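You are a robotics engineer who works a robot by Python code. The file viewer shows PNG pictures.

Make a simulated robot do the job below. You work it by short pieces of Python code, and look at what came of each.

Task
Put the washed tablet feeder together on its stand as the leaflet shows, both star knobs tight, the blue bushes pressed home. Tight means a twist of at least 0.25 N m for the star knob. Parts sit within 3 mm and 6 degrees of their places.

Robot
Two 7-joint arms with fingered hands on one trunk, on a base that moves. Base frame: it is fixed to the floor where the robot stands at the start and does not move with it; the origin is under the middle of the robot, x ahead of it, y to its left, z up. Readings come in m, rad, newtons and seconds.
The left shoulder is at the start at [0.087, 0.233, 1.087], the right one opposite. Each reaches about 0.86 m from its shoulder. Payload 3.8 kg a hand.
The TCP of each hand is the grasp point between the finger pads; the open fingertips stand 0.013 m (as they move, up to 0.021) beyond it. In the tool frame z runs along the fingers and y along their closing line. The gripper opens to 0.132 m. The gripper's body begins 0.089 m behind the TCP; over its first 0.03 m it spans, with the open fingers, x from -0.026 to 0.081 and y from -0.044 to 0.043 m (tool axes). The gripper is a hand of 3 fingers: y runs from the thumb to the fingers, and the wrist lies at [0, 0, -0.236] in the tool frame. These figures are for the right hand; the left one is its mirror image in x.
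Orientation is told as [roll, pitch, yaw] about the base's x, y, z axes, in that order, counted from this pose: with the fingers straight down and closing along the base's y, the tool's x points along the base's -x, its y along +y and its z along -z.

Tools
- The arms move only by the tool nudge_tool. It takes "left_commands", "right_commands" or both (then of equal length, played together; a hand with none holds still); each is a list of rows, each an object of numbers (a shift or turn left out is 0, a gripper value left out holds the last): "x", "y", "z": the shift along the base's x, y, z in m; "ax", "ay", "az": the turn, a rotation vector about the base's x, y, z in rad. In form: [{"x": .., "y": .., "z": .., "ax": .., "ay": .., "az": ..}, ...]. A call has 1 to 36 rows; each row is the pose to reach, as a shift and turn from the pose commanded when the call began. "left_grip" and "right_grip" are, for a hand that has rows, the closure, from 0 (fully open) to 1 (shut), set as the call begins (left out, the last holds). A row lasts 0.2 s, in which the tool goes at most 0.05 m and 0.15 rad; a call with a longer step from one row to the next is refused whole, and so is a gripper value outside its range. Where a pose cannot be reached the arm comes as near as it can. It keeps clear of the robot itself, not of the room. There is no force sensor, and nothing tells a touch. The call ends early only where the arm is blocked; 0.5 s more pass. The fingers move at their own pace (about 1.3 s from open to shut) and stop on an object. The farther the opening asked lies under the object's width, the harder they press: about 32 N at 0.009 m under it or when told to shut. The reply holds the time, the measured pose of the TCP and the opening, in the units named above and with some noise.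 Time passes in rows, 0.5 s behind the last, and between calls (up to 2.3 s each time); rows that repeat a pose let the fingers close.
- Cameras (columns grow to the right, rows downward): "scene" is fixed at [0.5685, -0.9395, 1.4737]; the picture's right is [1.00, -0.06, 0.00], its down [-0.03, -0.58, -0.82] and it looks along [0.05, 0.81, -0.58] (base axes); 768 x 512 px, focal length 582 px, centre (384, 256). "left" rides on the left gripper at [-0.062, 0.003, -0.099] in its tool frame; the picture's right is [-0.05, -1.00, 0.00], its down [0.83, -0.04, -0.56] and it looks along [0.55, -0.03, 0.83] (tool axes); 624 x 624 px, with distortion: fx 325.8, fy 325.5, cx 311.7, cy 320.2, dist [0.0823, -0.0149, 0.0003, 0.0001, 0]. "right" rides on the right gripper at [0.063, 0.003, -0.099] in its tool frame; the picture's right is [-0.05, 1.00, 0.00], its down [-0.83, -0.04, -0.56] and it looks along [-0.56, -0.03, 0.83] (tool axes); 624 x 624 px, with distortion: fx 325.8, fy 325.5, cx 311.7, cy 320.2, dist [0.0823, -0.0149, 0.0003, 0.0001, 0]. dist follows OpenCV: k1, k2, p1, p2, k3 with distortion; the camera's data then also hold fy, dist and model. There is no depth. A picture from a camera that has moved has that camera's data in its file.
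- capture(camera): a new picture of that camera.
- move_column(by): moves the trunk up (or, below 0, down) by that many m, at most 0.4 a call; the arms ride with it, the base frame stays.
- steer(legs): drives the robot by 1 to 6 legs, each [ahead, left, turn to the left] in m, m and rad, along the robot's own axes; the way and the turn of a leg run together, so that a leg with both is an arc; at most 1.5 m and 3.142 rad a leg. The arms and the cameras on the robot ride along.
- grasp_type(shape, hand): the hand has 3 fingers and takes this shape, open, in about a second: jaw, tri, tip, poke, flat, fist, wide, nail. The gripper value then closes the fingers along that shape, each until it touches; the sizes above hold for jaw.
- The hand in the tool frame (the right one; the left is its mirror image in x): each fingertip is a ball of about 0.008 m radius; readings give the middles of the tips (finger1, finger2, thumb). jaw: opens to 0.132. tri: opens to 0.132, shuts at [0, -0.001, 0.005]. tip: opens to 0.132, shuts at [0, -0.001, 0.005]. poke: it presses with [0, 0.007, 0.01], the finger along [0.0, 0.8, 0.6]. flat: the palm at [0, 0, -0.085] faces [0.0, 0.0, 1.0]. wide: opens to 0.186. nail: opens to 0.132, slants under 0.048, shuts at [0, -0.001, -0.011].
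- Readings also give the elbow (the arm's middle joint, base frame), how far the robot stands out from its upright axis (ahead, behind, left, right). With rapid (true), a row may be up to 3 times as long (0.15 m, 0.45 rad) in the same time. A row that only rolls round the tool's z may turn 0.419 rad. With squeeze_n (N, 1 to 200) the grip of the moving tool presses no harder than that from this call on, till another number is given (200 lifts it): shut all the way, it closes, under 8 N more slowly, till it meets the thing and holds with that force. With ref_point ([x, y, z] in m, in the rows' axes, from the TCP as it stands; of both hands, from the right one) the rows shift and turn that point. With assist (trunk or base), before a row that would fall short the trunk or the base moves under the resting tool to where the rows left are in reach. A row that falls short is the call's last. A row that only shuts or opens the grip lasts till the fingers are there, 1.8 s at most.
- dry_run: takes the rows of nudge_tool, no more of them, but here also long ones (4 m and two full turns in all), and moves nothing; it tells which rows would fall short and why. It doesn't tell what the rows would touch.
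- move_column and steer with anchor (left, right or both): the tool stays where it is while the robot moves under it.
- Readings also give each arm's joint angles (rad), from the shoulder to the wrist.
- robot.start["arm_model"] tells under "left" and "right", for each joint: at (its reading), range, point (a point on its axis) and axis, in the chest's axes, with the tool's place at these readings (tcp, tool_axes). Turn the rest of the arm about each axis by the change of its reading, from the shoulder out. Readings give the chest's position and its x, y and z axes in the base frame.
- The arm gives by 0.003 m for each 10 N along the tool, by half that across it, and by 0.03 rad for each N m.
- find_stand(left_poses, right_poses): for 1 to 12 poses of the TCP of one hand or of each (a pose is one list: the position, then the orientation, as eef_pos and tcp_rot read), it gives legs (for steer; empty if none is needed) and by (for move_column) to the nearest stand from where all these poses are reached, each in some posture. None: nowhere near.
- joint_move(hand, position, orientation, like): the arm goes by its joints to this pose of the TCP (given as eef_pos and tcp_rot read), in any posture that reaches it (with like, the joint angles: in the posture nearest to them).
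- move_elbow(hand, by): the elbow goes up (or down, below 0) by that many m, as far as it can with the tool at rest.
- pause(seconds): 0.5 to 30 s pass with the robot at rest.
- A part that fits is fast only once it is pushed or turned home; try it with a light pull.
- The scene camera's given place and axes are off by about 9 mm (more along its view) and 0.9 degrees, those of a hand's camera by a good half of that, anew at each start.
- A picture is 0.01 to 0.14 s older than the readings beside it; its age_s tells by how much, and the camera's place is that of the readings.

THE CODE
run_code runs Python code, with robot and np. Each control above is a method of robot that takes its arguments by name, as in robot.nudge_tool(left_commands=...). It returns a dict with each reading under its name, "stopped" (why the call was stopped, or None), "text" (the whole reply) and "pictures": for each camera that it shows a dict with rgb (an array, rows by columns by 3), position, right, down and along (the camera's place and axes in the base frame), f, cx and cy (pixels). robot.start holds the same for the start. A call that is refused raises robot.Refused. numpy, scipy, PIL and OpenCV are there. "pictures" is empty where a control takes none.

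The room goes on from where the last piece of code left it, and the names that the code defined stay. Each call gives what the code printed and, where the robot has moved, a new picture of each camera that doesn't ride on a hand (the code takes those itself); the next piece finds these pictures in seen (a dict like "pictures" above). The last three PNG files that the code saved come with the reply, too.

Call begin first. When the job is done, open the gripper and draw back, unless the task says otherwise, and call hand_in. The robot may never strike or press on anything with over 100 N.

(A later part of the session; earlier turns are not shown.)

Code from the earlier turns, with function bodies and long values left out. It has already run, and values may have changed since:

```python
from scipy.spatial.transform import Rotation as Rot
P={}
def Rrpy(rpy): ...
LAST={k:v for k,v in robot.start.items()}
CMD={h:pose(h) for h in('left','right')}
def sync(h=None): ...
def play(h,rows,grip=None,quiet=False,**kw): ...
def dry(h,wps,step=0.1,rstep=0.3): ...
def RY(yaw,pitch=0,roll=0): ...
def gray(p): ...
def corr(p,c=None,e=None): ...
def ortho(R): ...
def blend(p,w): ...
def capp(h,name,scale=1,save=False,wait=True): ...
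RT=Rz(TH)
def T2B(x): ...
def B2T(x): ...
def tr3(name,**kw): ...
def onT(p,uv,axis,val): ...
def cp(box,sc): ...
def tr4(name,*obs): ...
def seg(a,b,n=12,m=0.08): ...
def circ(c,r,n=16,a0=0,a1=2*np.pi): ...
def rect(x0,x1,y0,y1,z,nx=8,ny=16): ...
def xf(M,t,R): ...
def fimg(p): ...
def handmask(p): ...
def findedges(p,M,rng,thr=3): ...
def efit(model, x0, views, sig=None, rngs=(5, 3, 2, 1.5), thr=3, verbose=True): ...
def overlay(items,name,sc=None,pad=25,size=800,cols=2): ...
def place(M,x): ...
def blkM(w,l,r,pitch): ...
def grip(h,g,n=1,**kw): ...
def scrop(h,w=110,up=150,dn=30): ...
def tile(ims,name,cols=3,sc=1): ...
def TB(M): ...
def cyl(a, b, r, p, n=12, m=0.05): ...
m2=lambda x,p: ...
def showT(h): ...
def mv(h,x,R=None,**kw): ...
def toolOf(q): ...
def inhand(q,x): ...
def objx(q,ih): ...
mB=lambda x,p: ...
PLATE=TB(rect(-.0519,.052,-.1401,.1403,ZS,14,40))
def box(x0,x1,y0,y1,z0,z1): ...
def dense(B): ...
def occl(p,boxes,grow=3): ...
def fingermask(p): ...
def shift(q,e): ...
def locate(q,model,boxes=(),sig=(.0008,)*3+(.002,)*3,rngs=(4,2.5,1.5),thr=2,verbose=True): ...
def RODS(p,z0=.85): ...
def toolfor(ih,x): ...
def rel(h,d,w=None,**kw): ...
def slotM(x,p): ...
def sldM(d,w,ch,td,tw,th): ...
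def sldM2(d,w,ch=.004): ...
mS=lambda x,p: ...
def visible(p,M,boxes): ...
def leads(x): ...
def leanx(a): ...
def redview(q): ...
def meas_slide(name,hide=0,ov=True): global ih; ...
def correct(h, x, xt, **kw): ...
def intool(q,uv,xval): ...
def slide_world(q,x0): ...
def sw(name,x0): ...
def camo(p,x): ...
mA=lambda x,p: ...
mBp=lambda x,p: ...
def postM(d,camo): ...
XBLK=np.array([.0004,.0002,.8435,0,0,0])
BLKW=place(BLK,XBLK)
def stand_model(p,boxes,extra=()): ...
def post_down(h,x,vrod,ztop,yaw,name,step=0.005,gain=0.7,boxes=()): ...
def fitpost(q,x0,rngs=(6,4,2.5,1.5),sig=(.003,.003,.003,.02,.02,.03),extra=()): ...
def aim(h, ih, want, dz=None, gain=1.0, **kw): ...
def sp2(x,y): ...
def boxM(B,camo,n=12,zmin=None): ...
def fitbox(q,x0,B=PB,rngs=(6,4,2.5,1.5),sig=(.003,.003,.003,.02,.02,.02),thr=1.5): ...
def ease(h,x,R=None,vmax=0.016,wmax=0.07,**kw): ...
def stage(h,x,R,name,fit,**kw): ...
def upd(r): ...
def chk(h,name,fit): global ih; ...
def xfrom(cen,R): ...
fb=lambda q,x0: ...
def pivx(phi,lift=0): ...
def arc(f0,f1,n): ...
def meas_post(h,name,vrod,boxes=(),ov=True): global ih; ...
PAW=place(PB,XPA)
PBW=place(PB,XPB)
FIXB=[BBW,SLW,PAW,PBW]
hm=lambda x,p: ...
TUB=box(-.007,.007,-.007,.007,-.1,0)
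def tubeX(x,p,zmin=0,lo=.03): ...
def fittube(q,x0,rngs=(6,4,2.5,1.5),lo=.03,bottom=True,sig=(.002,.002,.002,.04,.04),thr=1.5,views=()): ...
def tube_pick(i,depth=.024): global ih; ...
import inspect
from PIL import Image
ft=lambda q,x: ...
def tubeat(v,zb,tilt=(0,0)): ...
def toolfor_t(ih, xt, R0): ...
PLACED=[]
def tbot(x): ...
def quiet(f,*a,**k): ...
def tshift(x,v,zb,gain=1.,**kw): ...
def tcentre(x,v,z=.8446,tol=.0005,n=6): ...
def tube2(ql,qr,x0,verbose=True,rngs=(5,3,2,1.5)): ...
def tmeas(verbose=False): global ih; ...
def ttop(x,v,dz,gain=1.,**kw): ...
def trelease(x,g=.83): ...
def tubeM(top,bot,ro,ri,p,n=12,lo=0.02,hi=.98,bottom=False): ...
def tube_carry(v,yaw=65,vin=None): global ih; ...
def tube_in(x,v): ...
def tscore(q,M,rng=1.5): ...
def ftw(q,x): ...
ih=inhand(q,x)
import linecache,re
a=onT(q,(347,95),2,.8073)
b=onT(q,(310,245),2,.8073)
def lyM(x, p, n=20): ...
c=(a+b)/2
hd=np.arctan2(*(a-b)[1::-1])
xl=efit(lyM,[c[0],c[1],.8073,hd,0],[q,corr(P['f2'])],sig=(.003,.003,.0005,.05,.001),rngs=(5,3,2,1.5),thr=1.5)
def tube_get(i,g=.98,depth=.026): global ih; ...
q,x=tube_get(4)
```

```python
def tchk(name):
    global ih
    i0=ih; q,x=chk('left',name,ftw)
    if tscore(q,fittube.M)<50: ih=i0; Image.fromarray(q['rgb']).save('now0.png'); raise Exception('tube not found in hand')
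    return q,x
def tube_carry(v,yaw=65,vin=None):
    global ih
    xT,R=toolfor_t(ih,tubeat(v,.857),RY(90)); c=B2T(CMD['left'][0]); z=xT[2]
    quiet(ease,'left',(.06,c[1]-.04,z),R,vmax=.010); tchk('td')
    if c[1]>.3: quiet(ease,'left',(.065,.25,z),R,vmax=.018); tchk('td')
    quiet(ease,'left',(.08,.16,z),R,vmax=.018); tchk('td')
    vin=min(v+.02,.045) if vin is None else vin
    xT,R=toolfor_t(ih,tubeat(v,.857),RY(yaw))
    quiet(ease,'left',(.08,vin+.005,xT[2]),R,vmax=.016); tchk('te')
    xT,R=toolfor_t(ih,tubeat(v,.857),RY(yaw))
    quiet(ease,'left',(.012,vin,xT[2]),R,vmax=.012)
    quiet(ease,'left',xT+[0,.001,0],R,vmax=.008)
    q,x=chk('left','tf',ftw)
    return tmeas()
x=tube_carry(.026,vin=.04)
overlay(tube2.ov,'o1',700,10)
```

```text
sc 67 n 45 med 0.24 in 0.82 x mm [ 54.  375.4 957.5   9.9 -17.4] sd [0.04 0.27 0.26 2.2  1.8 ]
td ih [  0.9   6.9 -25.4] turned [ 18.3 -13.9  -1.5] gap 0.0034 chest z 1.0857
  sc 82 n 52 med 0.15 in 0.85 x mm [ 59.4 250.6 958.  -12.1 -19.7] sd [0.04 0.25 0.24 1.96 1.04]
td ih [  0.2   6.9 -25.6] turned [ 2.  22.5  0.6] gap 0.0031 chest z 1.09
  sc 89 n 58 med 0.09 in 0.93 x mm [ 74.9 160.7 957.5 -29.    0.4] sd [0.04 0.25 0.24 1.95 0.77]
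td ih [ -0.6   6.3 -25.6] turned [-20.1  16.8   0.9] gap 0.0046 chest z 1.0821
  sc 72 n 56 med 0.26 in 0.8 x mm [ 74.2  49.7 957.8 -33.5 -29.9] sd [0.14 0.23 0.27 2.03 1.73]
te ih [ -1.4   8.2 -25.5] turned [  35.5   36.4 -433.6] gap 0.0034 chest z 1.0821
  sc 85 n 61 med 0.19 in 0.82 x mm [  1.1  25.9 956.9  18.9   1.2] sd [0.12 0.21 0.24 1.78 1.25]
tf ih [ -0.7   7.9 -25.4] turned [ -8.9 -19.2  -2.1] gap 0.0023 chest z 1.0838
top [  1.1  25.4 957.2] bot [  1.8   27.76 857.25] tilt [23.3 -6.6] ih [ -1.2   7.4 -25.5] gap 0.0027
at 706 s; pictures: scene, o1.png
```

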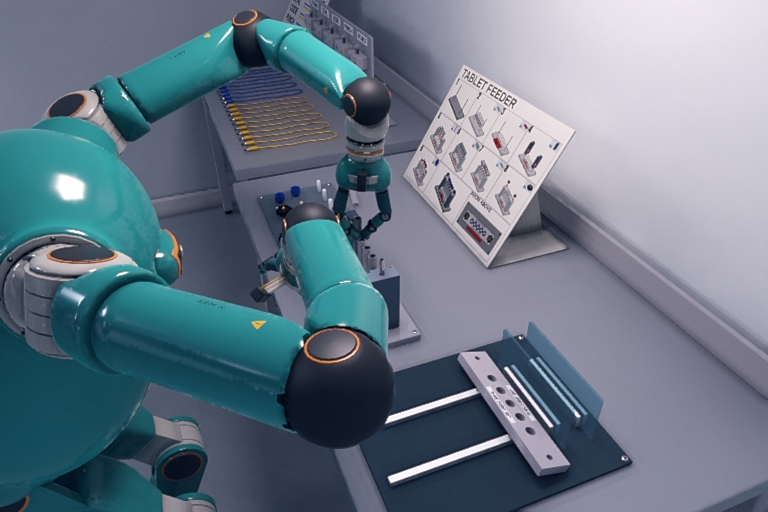

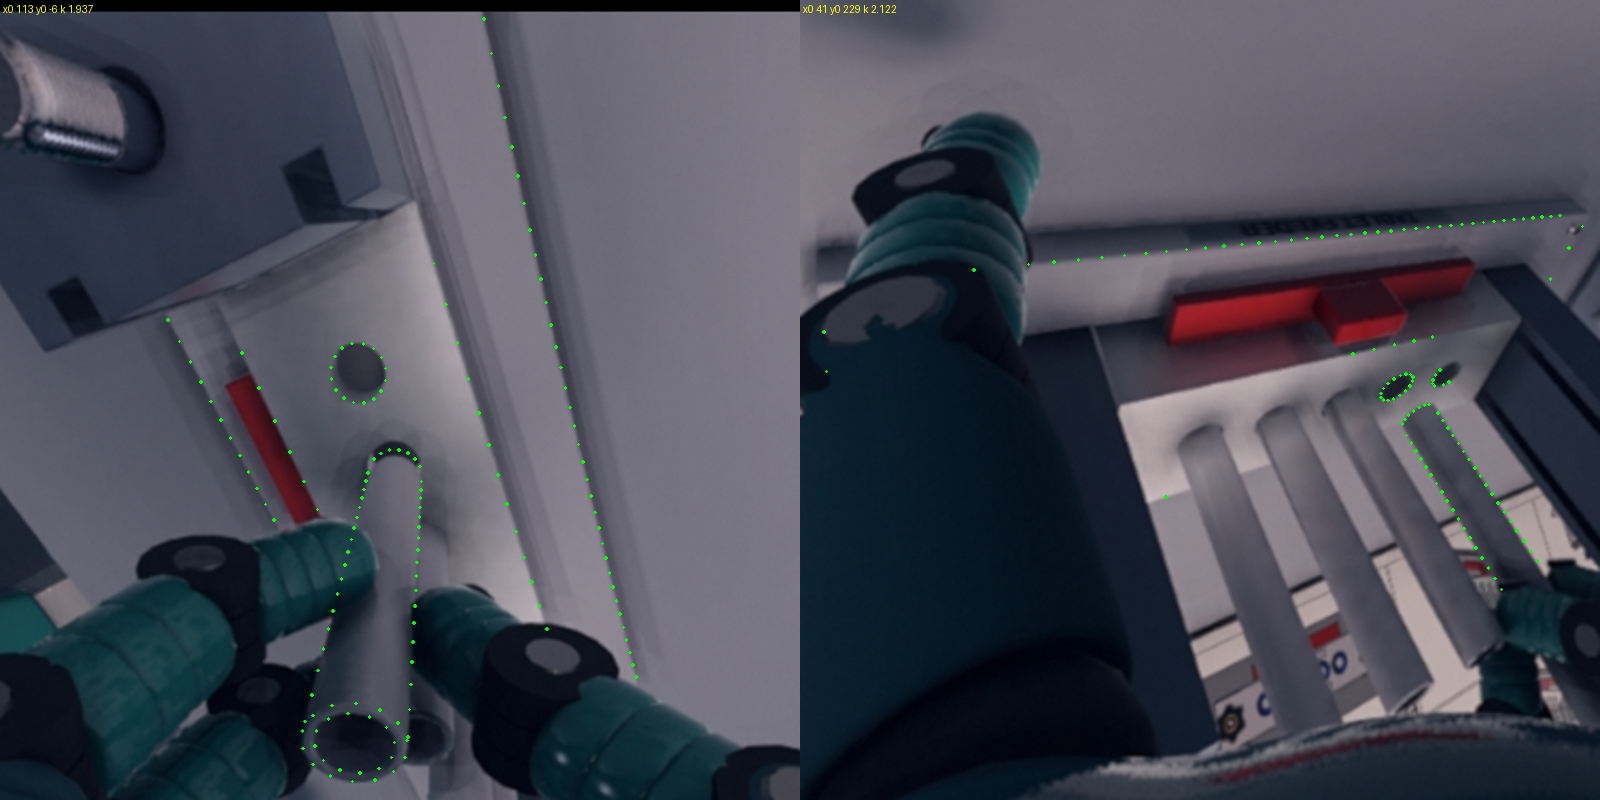

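```python
tshift(x,.026,.8475,step=.004); x=tmeas()
overlay(tube2.ov2,'o1',700,30)
```

```text
top [ -0.7  22.8 947.6] bot [ -1.5   28.3  847.79] tilt [55.2  7.6] ih [ -0.5   7.5 -25. ] gap 0.0019
at 709 s; pictures: scene, o1.png
```

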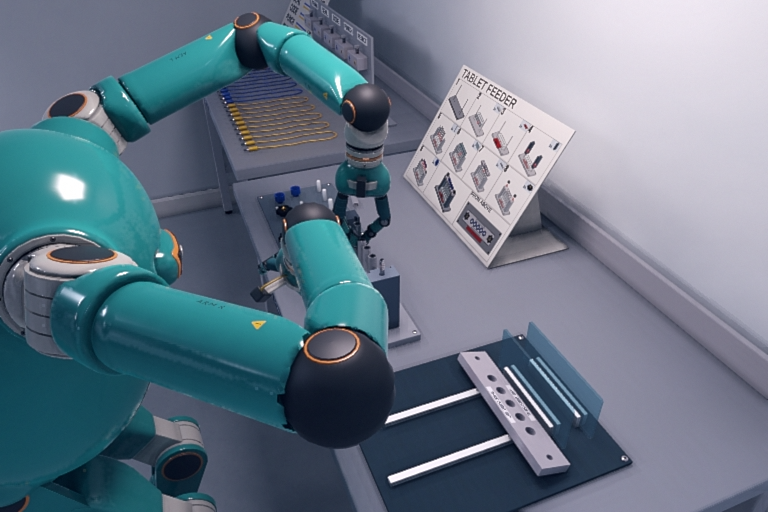

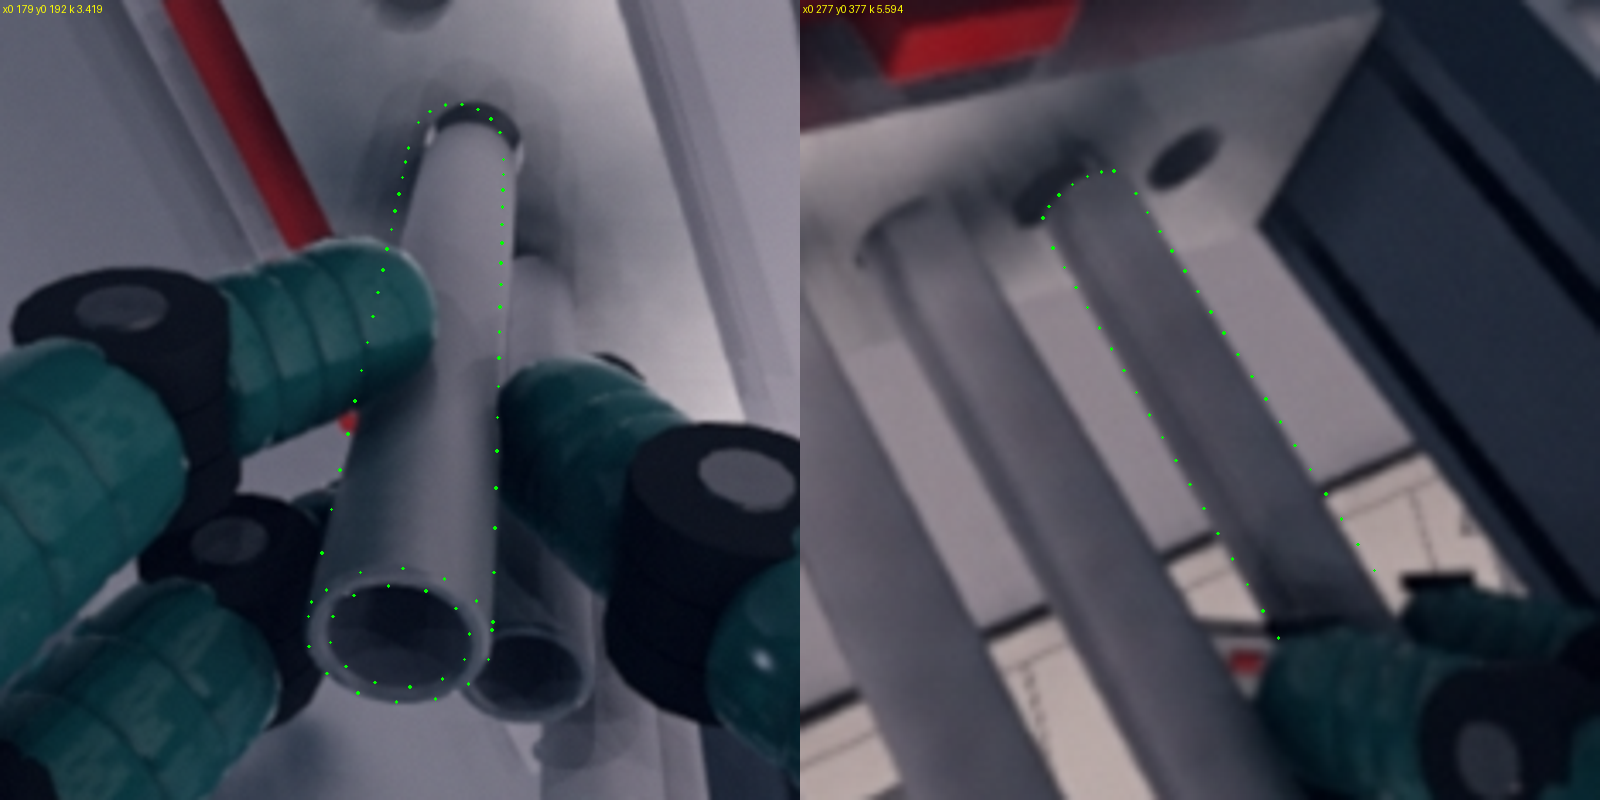

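```python
ims=[]
for k in range(6):
    p=capp('left','w%d'%k); ims.append(np.array(Image.fromarray(p['rgb'][200:420,270:360]).resize((270,660),Image.BICUBIC))); print(LAST['time'],LAST['left_finger_gap'],LAST['left_fingertips'])
Image.fromarray(np.hstack(ims)).save('now0.png')
```

```text
709.3 0.0016 [[-0.0121, 0.0123, 0.0061], [0.0119, 0.0058, 0.0048], [-0.0005, -0.0094, 0.0044]]
709.9 0.0033 [[-0.0121, 0.0123, 0.0061], [0.0118, 0.0066, 0.0048], [-0.0003, -0.0086, 0.0035]]
710.5 0.0038 [[-0.0117, 0.0131, 0.0052], [0.0118, 0.0066, 0.0048], [-0.0003, -0.0086, 0.0035]]
711.1 0.0024 [[-0.0122, 0.0132, 0.0062], [0.0128, 0.0053, 0.0051], [0.0004, -0.0072, 0.0042]]
711.7 0.0048 [[-0.0115, 0.0135, 0.0056], [0.0117, 0.0068, 0.0052], [-0.0003, -0.0097, 0.0033]]
712.3 0.0028 [[-0.012, 0.0135, 0.0057], [0.0119, 0.0058, 0.0049], [0.0001, -0.0078, 0.0027]]
at 712 s; pictures: scene, now0.png
```

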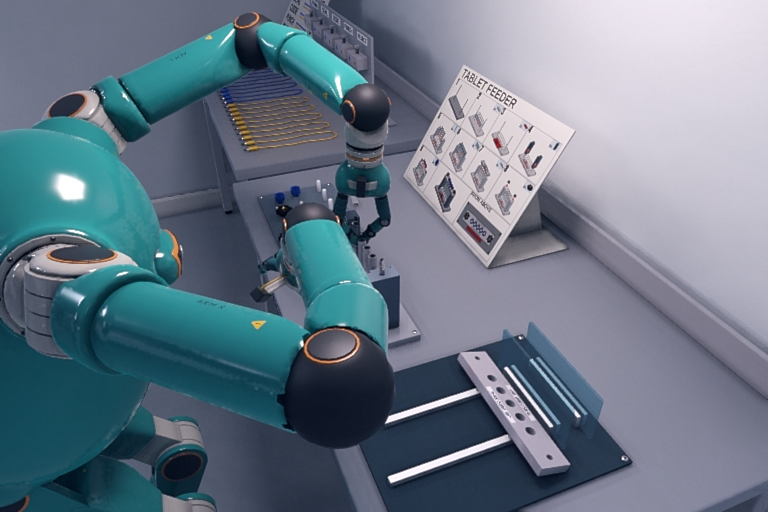

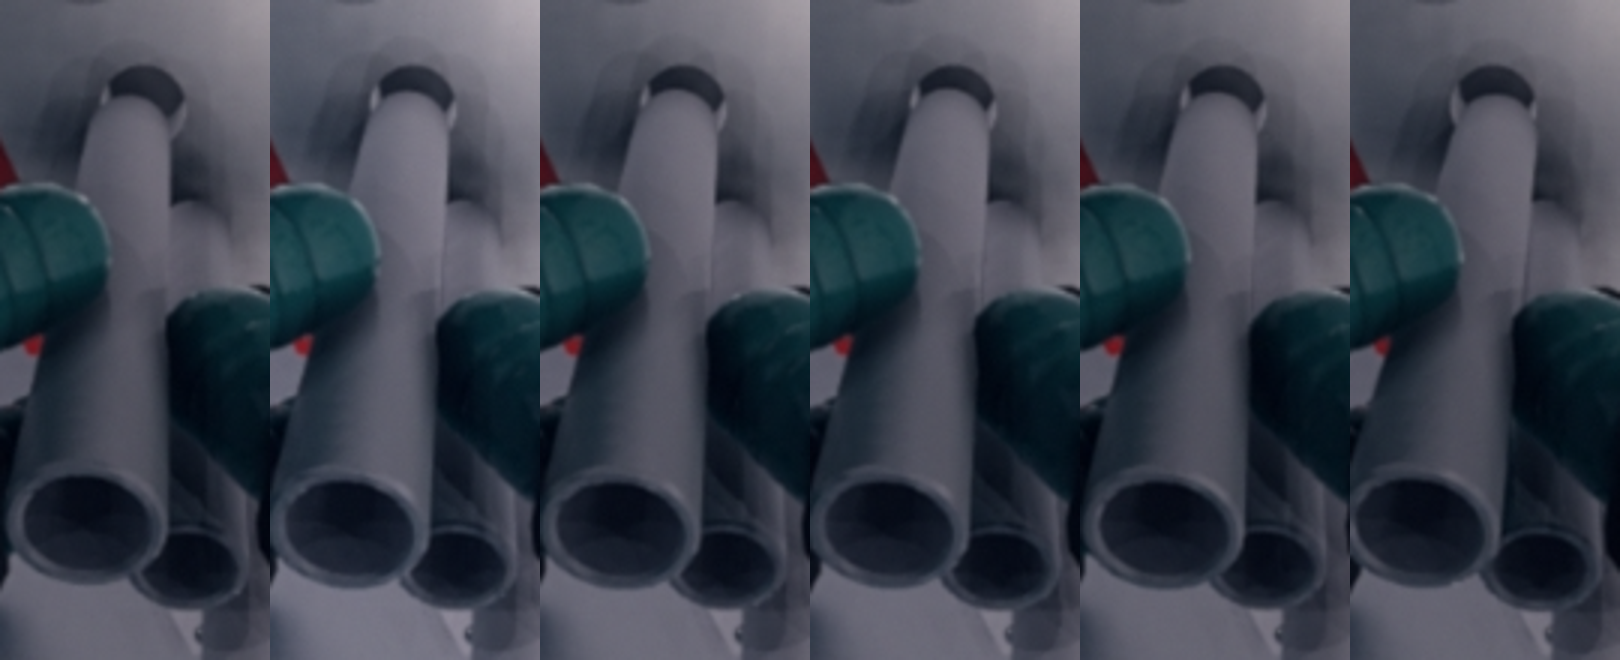

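```python
def tavg(n=4):
    global ih
    B=[];X=[]
    for k in range(n):
        ql=corr(capp('left','tm')); x=quiet(ftw,ql,objx(ql,ih))
        big=[place(TUB*[1.3,1.3,1,1,1,1],x)]+[place(TUB,t) for t in PLACED]
        a=locate(ql,lambda p: np.vstack([visible(p,PLATE,FIXB+big),visible(p,BLKW,big+[PAW,PBW]),visible(p,BLKW,big+[PAW,PBW])]),big,sig=(.001,)*3+(.003,)*3,rngs=(5,3,2,1.5),verbose=False)
        ih=inhand(ql,x); x=objx(a,ih); B.append(tbot(x)); X.append(x)
    print(np.round(np.array(B)*1000,1)); tavg.ov=[(ql,fittube.M)]; return np.mean(X,0)
x=tavg(); print(np.round(x*1000,1))
overlay(tavg.ov,'o1',700,30)
```

```text
[[ -3.4  26.8 847.8]
 [ -1.8  26.  847.7]
 [ -1.4  23.8 847.8]
 [ -1.4  24.7 848. ]]
[  0.2  23.4 947.8  19.2  22.1   2. ]
at 715 s; pictures: scene, o1.png
```

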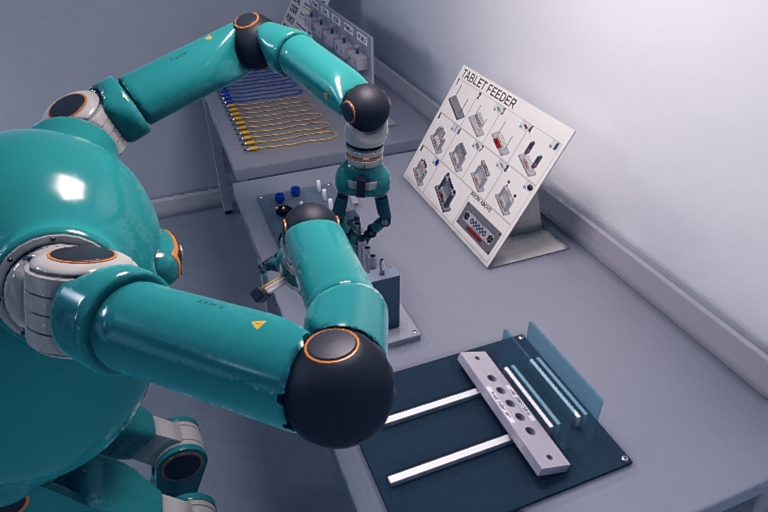

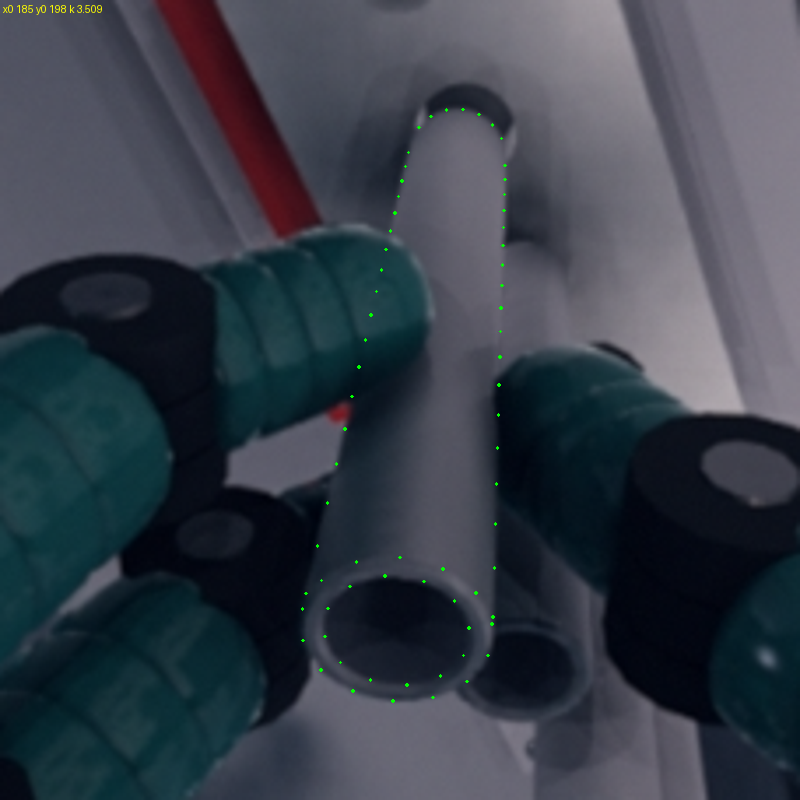

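```python
tshift(x,.026,.8452,gain=.9,step=.003); r=robot.pause(seconds=.5); upd(r)
x=tavg(4)
e=tbot(x)[:2]-[XBLK[0],XBLK[1]+.026]; print(e)
tshift(x,.026,.8448,gain=.7,step=.003)
quiet(rel,'left',(0,0,-.004),step=.0004)
x=tmeas()
overlay(tube2.ov2,'o1',700,30)
```

```text
[[  3.1  26.5 844.4]
 [ -0.4  26.9 844.5]
 [ -0.   25.1 844.5]
 [  0.2  25.3 845. ]]
[ 0.0003 -0.0003]
top [  1.6  24.9 939.2] bot [ -0.51  24.88 839.22] tilt [-0.3 20.7] ih [ -1.    7.2 -23.9] gap 0.0037
at 723 s; pictures: scene, o1.png
```

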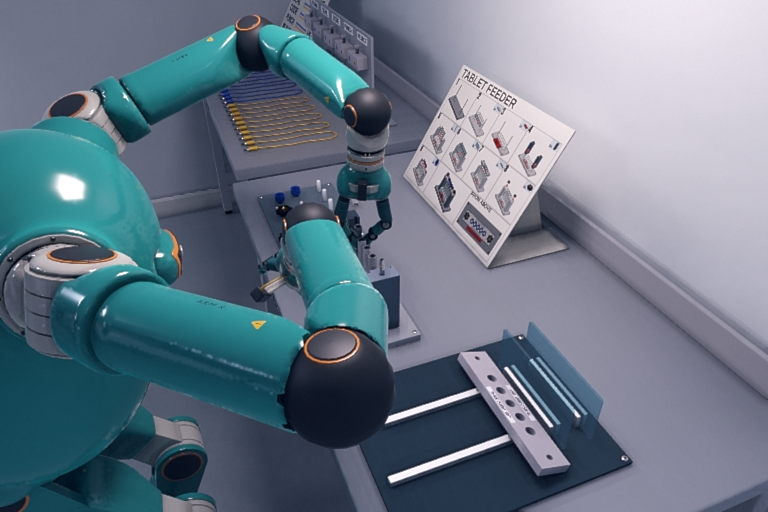

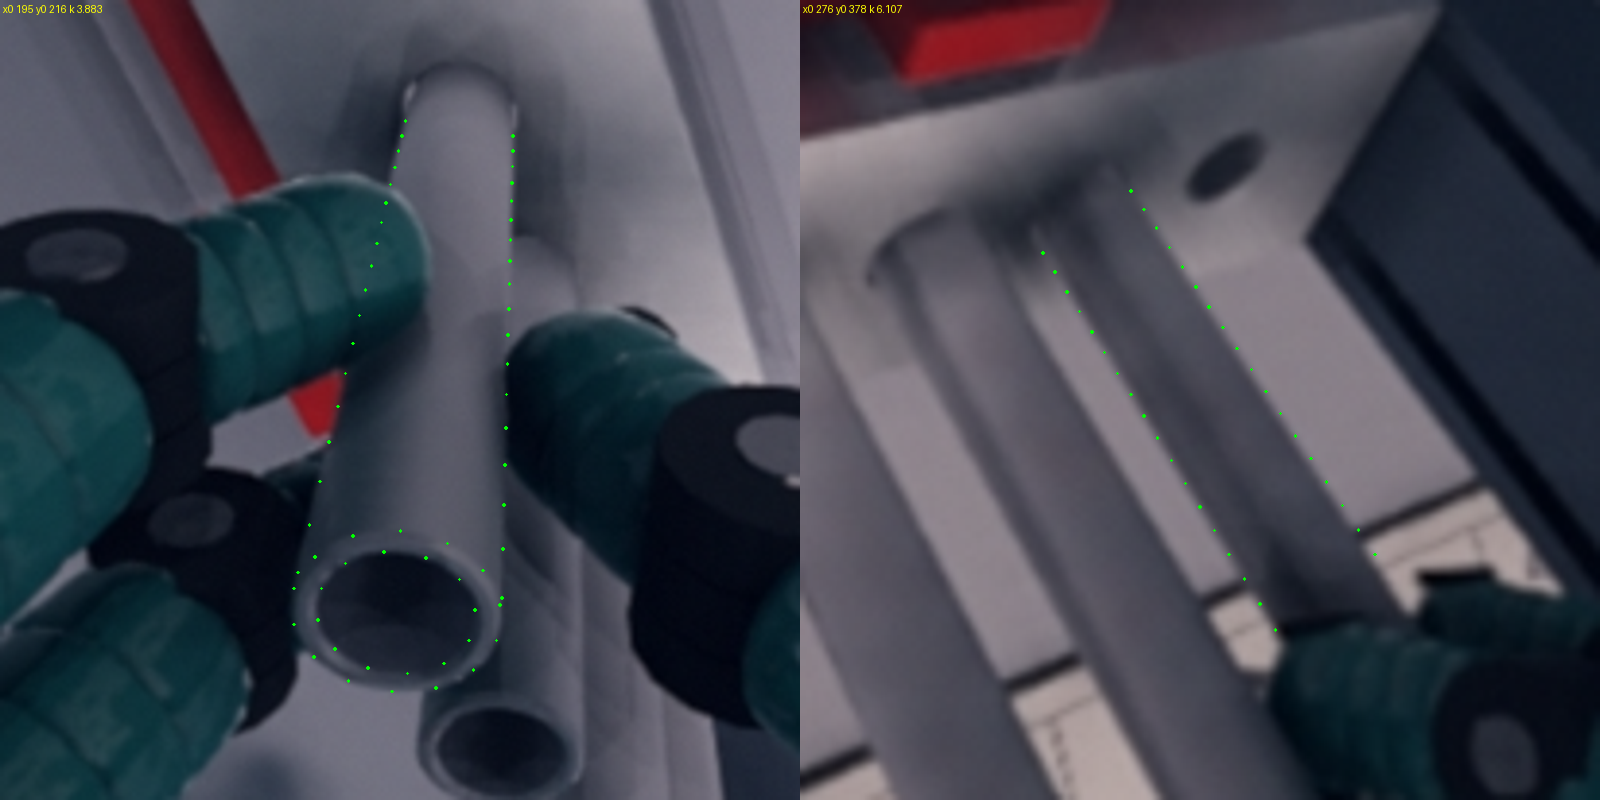

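```python
ttop(x,.026,-.004,gain=.7,step=.002); x=tmeas()
play('left',[CMD['left']]*2,None,quiet=True,squeeze_n=8)
for k in range(4):
    r=robot.pause(seconds=.5); upd(r); print(LAST['left_finger_gap'],LAST['left_fingertips'])
x=tmeas()
for k in range(4):
    z0=x[2]; dz=max(-.005,.927-x[2])
    ttop(x,.026,dz,gain=.6,step=.002); x=tmeas()
    if x[2]<.9295 or z0-x[2]<.001: break
overlay(tube2.ov2,'o1',700,30)
```

```text
top [ -0.2  25.8 936. ] bot [  0.48  26.87 836.  ] tilt [11.1 -6.9] ih [ -0.8   7.5 -24.1] gap 0.0007
0.0009 [[-0.0123, 0.0124, 0.006], [0.0122, 0.007, 0.0047], [-0.0002, -0.009, 0.0045]]
0.0009 [[-0.0123, 0.0124, 0.006], [0.0122, 0.007, 0.0047], [-0.0002, -0.009, 0.0045]]
0.0009 [[-0.0123, 0.0124, 0.006], [0.0122, 0.007, 0.0047], [-0.0002, -0.009, 0.0045]]
0.0009 [[-0.0123, 0.0124, 0.006], [0.0122, 0.007, 0.0047], [-0.0002, -0.009, 0.0045]]
top [ -0.2  25.8 935.9] bot [  0.1   26.63 835.89] tilt [ 8.2 -2.9] ih [ -0.9   7.5 -24. ] gap 0.0009
top [  0.2  25.9 931.2] bot [ -0.16  26.24 831.16] tilt [3.8 3.7] ih [ -0.7   7.3 -23.8] gap 0.0012
top [ -0.2  25.9 928.5] bot [  0.41  27.27 828.48] tilt [13.9 -6.1] ih [ -0.8   7.6 -25.5] gap 0.0013
at 736 s; pictures: scene, o1.png
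```

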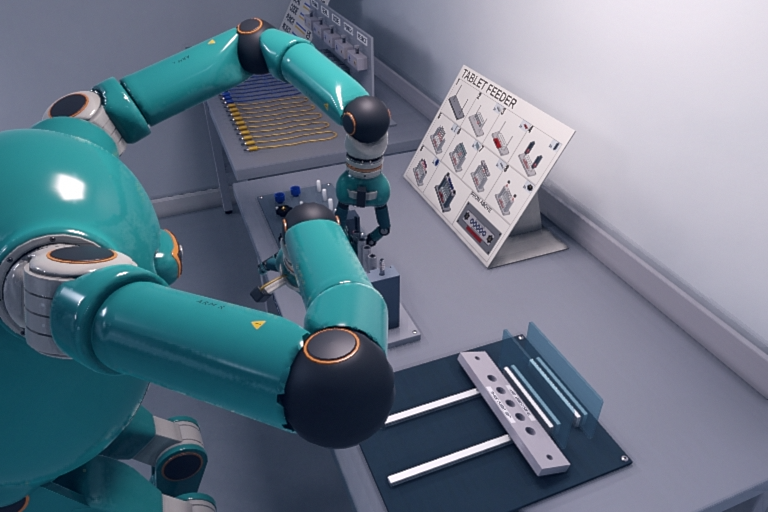

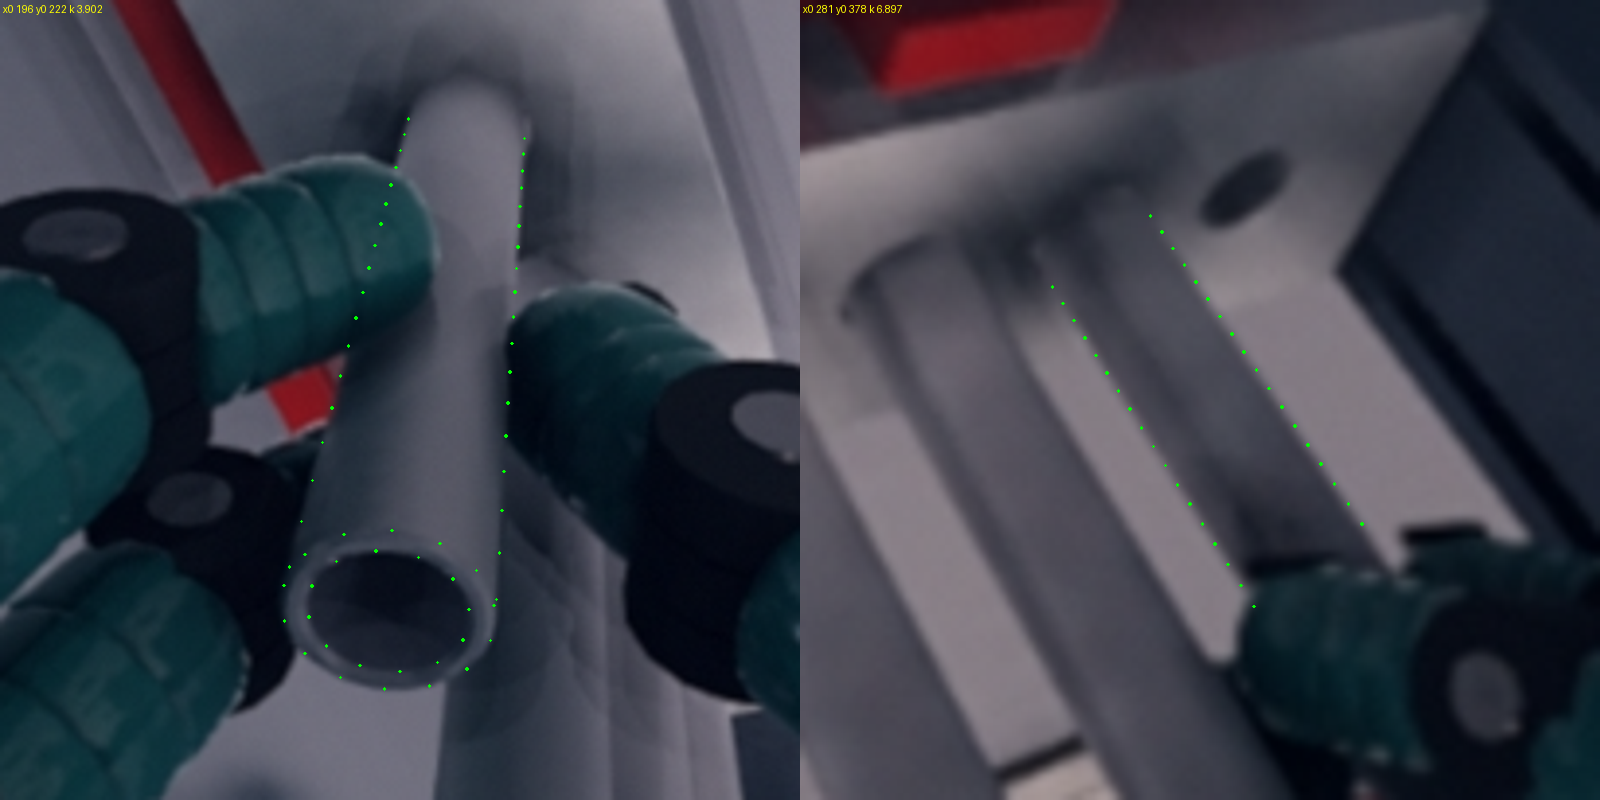

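```python
x=trelease(x,g=.84); PLACED.append(x.copy())
overlay(tube2.ov2,'o1',700,60)
c=B2T(CMD['left'][0]); quiet(ease,'left',(c[0],c[1],.99),vmax=.03)
hd=np.degrees(xl[3]); dl=np.array([np.cos(xl[3]),np.sin(xl[3]),0]); gl=np.array([xl[0],xl[1],0])+dl*.024
quiet(ease,'left',(gl[0],gl[1],.97),RY(hd),vmax=.045,wmax=.12,grip=.72,squeeze_n=200)
for psi in (-60,-45,-30,0,30):
    w=[(T2B((gl[0],gl[1],.812)),RY(hd)),(T2B((gl[0],gl[1],.86)),RY(hd)),(T2B((.09,.40,.90)),RY((hd+psi)/2,-20)),(T2B((.08,.41,.93)),RY(psi,-55)),(T2B((.037,.416,.93)),RY(psi,-90)),(T2B((.037,.416,.89)),RY(psi,-90))]
    print(psi,dry('left',w)[:330].split('\n')[0])
```

```text
[[-0.0124, 0.019, 0.0047], [0.012, 0.0188, 0.0048], [0.0, -0.0203, 0.0052]]
left T [0.0058 0.0223 0.9565] cmd [0.0061 0.0244 0.955 ] rot err [-0.003  0.001  0.001] gap 0.0211 tips [[-12.4, 19.0, 4.7], [12.0, 18.8, 4.8], [0.0, -20.3, 5.2]]
left standing: top [  0.1  25.7 928.4] tilt [0.5 0. ]
-60 every row is in reach
-45 every row is in reach
-30 left hand would fall short: row 13, 14, 15 (row 13: joint 3, 7 at its end (1 is at the shoulder); short by 0.013 m and 0.209 rad; another posture of the arm reaches the last pose; with assist the robot looks for a place from which the rows are in reach)
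0 left hand would fall short: row 11, 12, 13, 14 (row 11: joint 5 at its end (1 is at the shoulder); short by 0.007 m and 0.105 rad; another posture of the arm reaches the last pose; with assist the robot looks for a place from which the rows are in reach)
30 left hand would fall short: row 10, 11, 12 (row 10: joint 5 at its end (1 is at the shoulder); short by 0.014 m and 0.192 rad; another posture of the arm reaches the last pose; with assist the robot looks for a place from which the rows are in reach)
at 746 s; pictures: scene, o1.png
```

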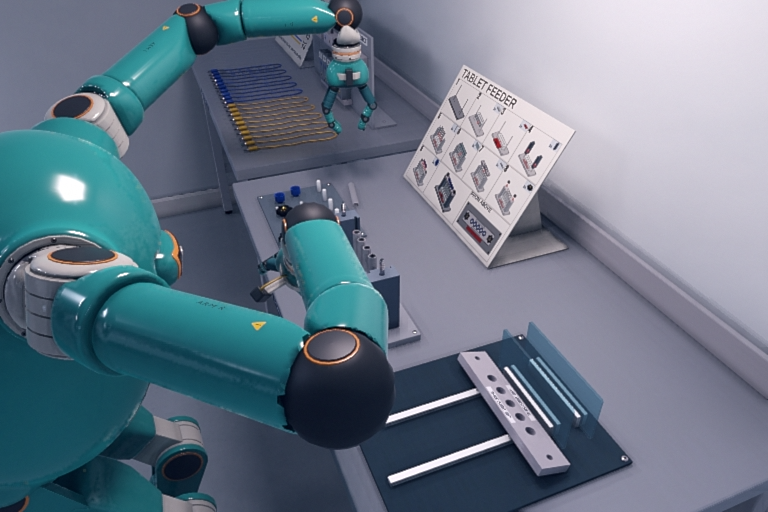

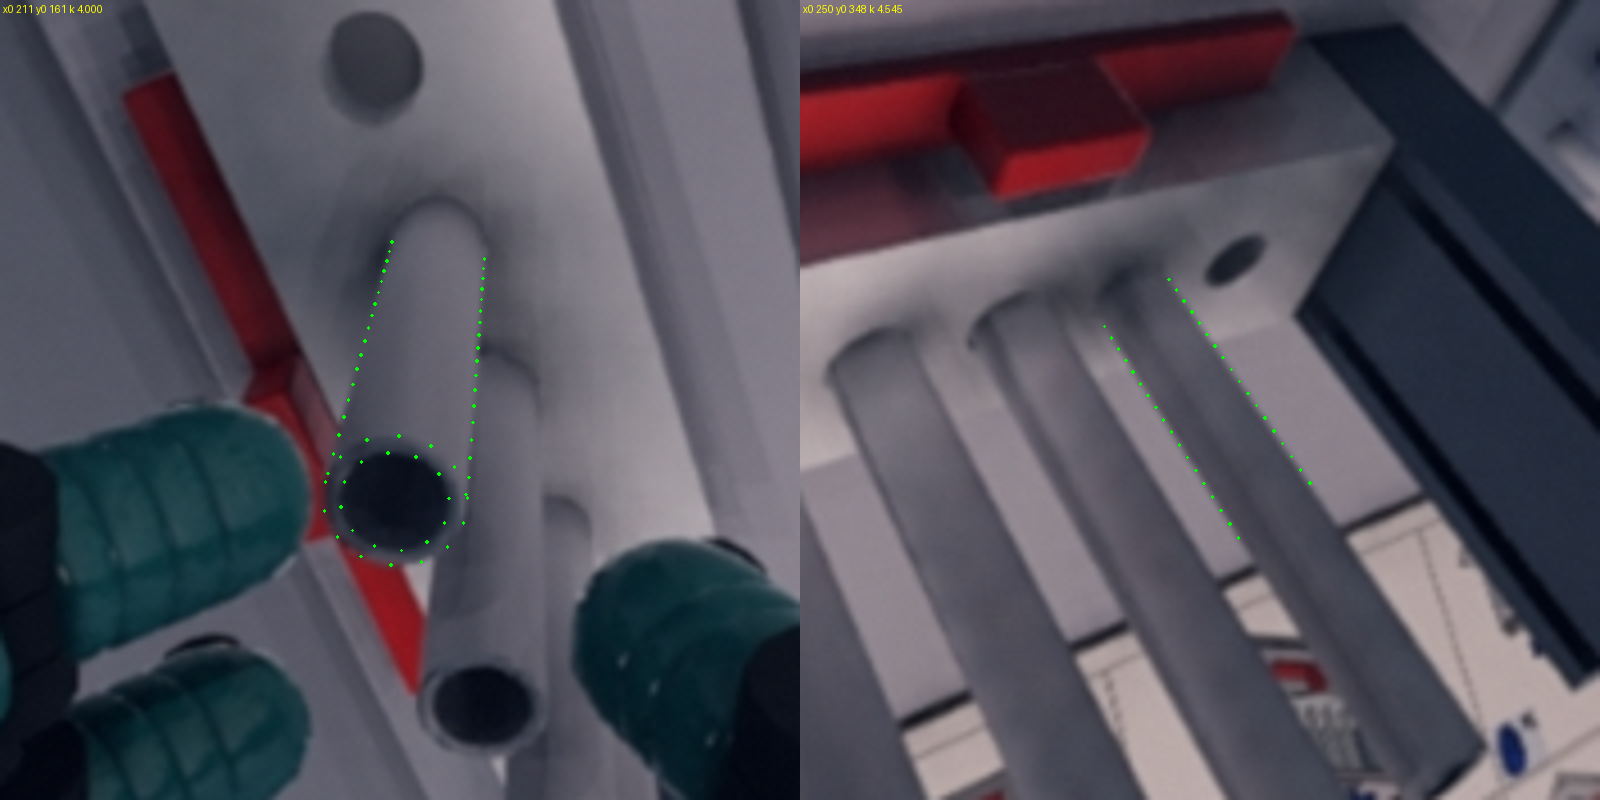

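```python
psi=-50
print(LAST['left_joint angles'],B2T(np.array(LAST['left_elbow'])))
for xw,R in [((.09,.40,.95),RY((hd+psi)/2,-20)),((.08,.41,.95),RY(psi,-55)),((.037,.416,.95),RY(psi,-90))]:
    quiet(ease,'left',xw,R,vmax=.03,wmax=.12); print(LAST['left_joint angles'],np.round(B2T(np.array(LAST['left_elbow'])),3),LAST['stopped'])
p=capp('left','r1'); Image.fromarray(p['rgb']).save('now0.png')
```

```text
[2.182, 1.335, -1.618, 1.234, -1.26, 1.609, 0.131] [-0.1772  0.4645  1.1866]
[2.124, 1.628, -1.585, 1.789, -1.56, 1.279, -0.698] [-0.251  0.521  1.181] None
[1.827, 1.892, -1.655, 1.637, -0.312, 0.759, -2.923] [-0.335  0.553  1.163] None
[0.325, 0.925, 0.529, 1.614, -0.845, 1.103, -2.803] [-0.394  0.514  0.882] None
at 759 s; pictures: scene, now0.png
```

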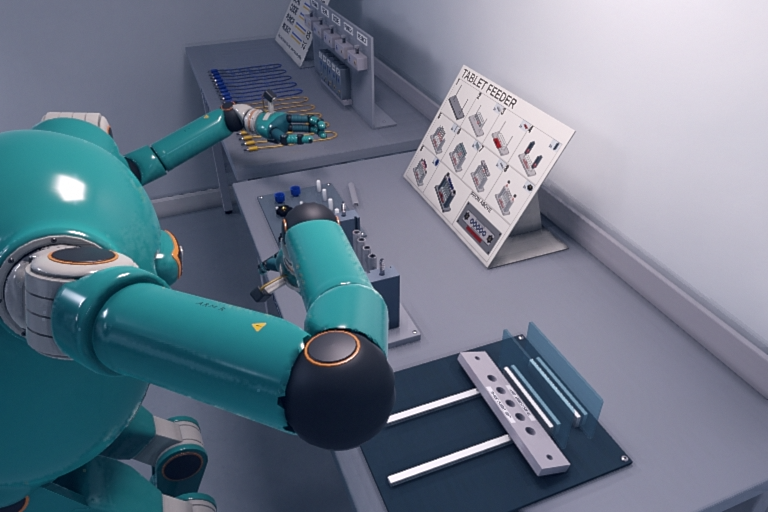

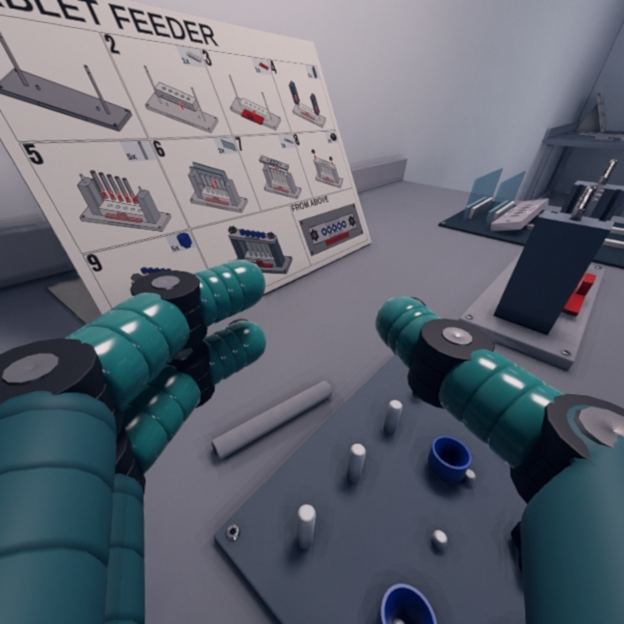

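```python
s=seen['scene']
try:
    for uv in [(240,180),(410,150),(245,148),(335,140),(233,184)]: print(uv,np.round(onT(s,uv,2,.80),3))
except Exception as e: print(e)
q=corr(P['r1']); q4=corr(P['f4'])
for z in (.83,.835): print(z,np.round(onT(q,(306,511),2,z),4),np.round(onT(q,(358,449),2,z),4),np.round(onT(q4,(222,183),2,z),4))
quiet(ease,'left',(.037,.416,.895),RY(psi,-90),vmax=.012); print(LAST['left_joint angles'],np.round(B2T(np.array(LAST['left_elbow'])),3),LAST['stopped'])
p=capp('left','r2'); Image.fromarray(p['rgb']).save('now0.png')
```

```text
(240, 180) [-0.145  0.518  0.8  ]
(410, 150) [0.311 0.528 0.8  ]
(245, 148) [-0.102  0.698  0.8  ]
(335, 140) [0.141 0.662 0.8  ]
(233, 184) [-0.164  0.503  0.8  ]
0.83 [0.0388 0.4143 0.83  ] [0.0383 0.3658 0.83  ] [0.037  0.3668 0.83  ]
0.835 [0.0374 0.4163 0.835 ] [0.0369 0.3691 0.835 ] [0.0382 0.368  0.835 ]
[0.337, 0.841, 0.483, 1.529, -0.869, 1.152, -2.929] [-0.396  0.493  0.858] None
at 762 s; pictures: scene, now0.png
```

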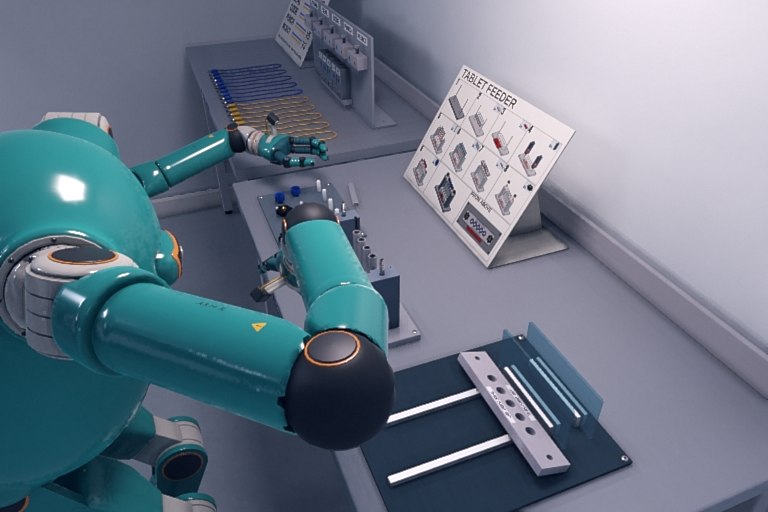

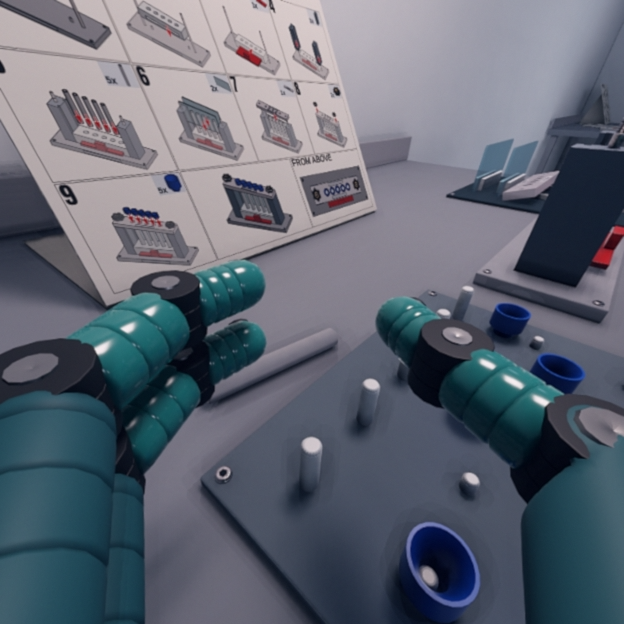

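```python
quiet(ease,'left',(.037,.416,.96),RY(psi,-90),vmax=.02)
W=[((.06,.41,.97),RY(psi,-55)),((.09,.40,.97),RY((hd+psi)/2,-20)),((gl[0],gl[1],.95),RY(hd))]
t=dry('left',[(T2B(a),R) for a,R in W]); print(t[:300])
if t.startswith('every'):
    for xw,R in W:
        quiet(ease,'left',xw,R,vmax=.03,wmax=.12); print(LAST['left_joint angles'],np.round(B2T(np.array(LAST['left_elbow'])),3),LAST['stopped'])
    w=[(T2B((gl[0],gl[1],.812)),RY(hd)),(T2B((gl[0],gl[1],.86)),RY(hd)),(T2B((.09,.40,.90)),RY((hd+psi)/2,-20)),(T2B((.08,.41,.93)),RY(psi,-55)),(T2B((.037,.416,.93)),RY(psi,-90)),(T2B((.037,.416,.89)),RY(psi,-90))]
    print(dry('left',w)[:300])
```

```text
every row is in reach
left fingertips at the last pose, as now bent (base frame): [[0.546, 0.317, 0.946], [0.547, 0.293, 0.946], [0.6, 0.31, 0.947]]
[0.393, 1.47, 0.314, 1.646, -1.026, 1.101, -2.386] [-0.355  0.569  1.036] None
[-0.166, 2.45, 0.435, 1.632, -1.075, 0.935, -0.881] [-0.263  0.452  1.272] None
[-0.935, 2.56, 1.382, 0.998, -1.178, 1.546, 0.016] [-0.182  0.435  1.182] None
left hand would fall short: row 2, 13, 14, 15, 16 (row 2: joint 1, 2 at its end (1 is at the shoulder); short by 0.045 m and 0.0 rad; another posture of the arm reaches the last pose; with assist the robot looks for a place from which the rows are in reach)
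left fingertips at the last pose, as now b
at 773 s; pictures: scene
```

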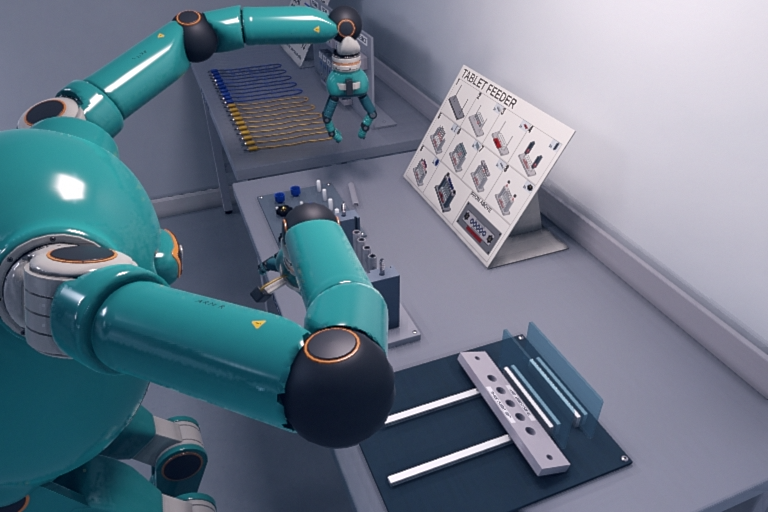

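```python
quiet(ease,'left',(0.0,.40,1.08),RY(hd),vmax=.04)
print(LAST['left_joint angles'],LAST['stopped'])
QL=[2.182, 1.335, -1.618, 1.234, -1.26, 1.609, 0.131]
def rpy_of(R):
    R0=Rrpy([0,0,0]); return Rot.from_matrix(R@R0.T).as_euler('xyz')
print(rpy_of(RY(hd)),LAST['left_tcp_rot'])
try:
    r=upd(robot.joint_move(hand='left',position=list(T2B((0.02,.39,1.06))),orientation=list(rpy_of(RY(hd))),like=QL)); sync('left')
    print(r['stopped'],LAST['left_joint angles']); showT('left')
except robot.Refused as e: print('refused',e)
```

```text
[-0.611, 2.248, 1.438, 1.408, -1.171, 1.847, 0.218] None
[0.     0.     1.6599] [-0.002, -0.001, 1.657]
None [2.405, 1.574, -1.604, 1.562, -1.199, 1.792, 0.29]
left T [0.0211 0.3906 1.0594] cmd [0.0211 0.3906 1.0594] rot err [ 0. -0. -0.] gap 0.0366 tips [[-12.0, 26.5, 5.4], [12.4, 26.8, 4.6], [-0.1, -26.4, 3.8]]
at 781 s; pictures: scene
```

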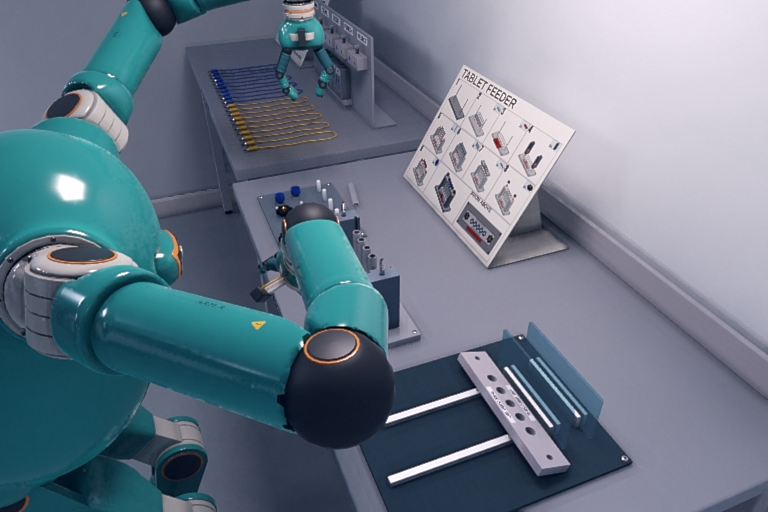

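```python
quiet(ease,'left',(gl[0],gl[1],.93),RY(hd),vmax=.035,grip=.75)
w=[(T2B((gl[0],gl[1],.812)),RY(hd)),(T2B((gl[0],gl[1],.86)),RY(hd)),(T2B((.09,.40,.90)),RY((hd+psi)/2,-20)),(T2B((.08,.41,.93)),RY(psi,-55)),(T2B((.037,.416,.93)),RY(psi,-90)),(T2B((.037,.416,.89)),RY(psi,-90))]
print(dry('left',w)[:200])
ease('left',(gl[0],gl[1],.84),vmax=.02); r=robot.pause(seconds=.6); upd(r)
q=corr(capp('left','ly1'))
xl2=efit(lyM,xl*[1,1,0,1,0]+[0,0,.8073,0,0],[q],sig=(.003,.003,.002,.05,.001),rngs=(6,4,2,1.5),thr=1.5)
def lyh(q,x):
    pp,RR=toolOf(q); d=np.array([np.cos(x[3])*np.cos(x[4]),np.sin(x[3])*np.cos(x[4]),np.sin(x[4])]); c=RR.T@(T2B(x[:3])-pp); d=RR.T@RT@d
    return c,d,c-d*c[0]/d[0]
print(lyh(q,xl2))
overlay([(q,lyM(xl2,q))],'o1',700,60)
```

```text
every row is in reach
left fingertips at the last pose, as now bent (base frame): [[0.509, 0.325, 0.903], [0.51, 0.325, 0.879], [0.482, 0.284, 0.891]]
left T [0.1108 0.3934 0.8395] cmd [0.1125 0.3921 0.84  ] rot err [ 0.003  0.003 -0.006] gap 0.0338 tips [[-12.4, 23.5, 4.8], [11.5, 23.7, 4.6], [0.1, -25.1, 4.1]]
n 54 med 0.32 in 0.91 x mm [ 108.4  370.   806.7 1358.    -0.5] sd [0.06 0.19 0.29 1.7  1.5 ]
(array([ 0.0236, -0.0022,  0.0327]), array([-1.    ,  0.0055,  0.0035]), array([ 0.    , -0.0021,  0.0328]))
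at 786 s; pictures: scene, o1.png
```

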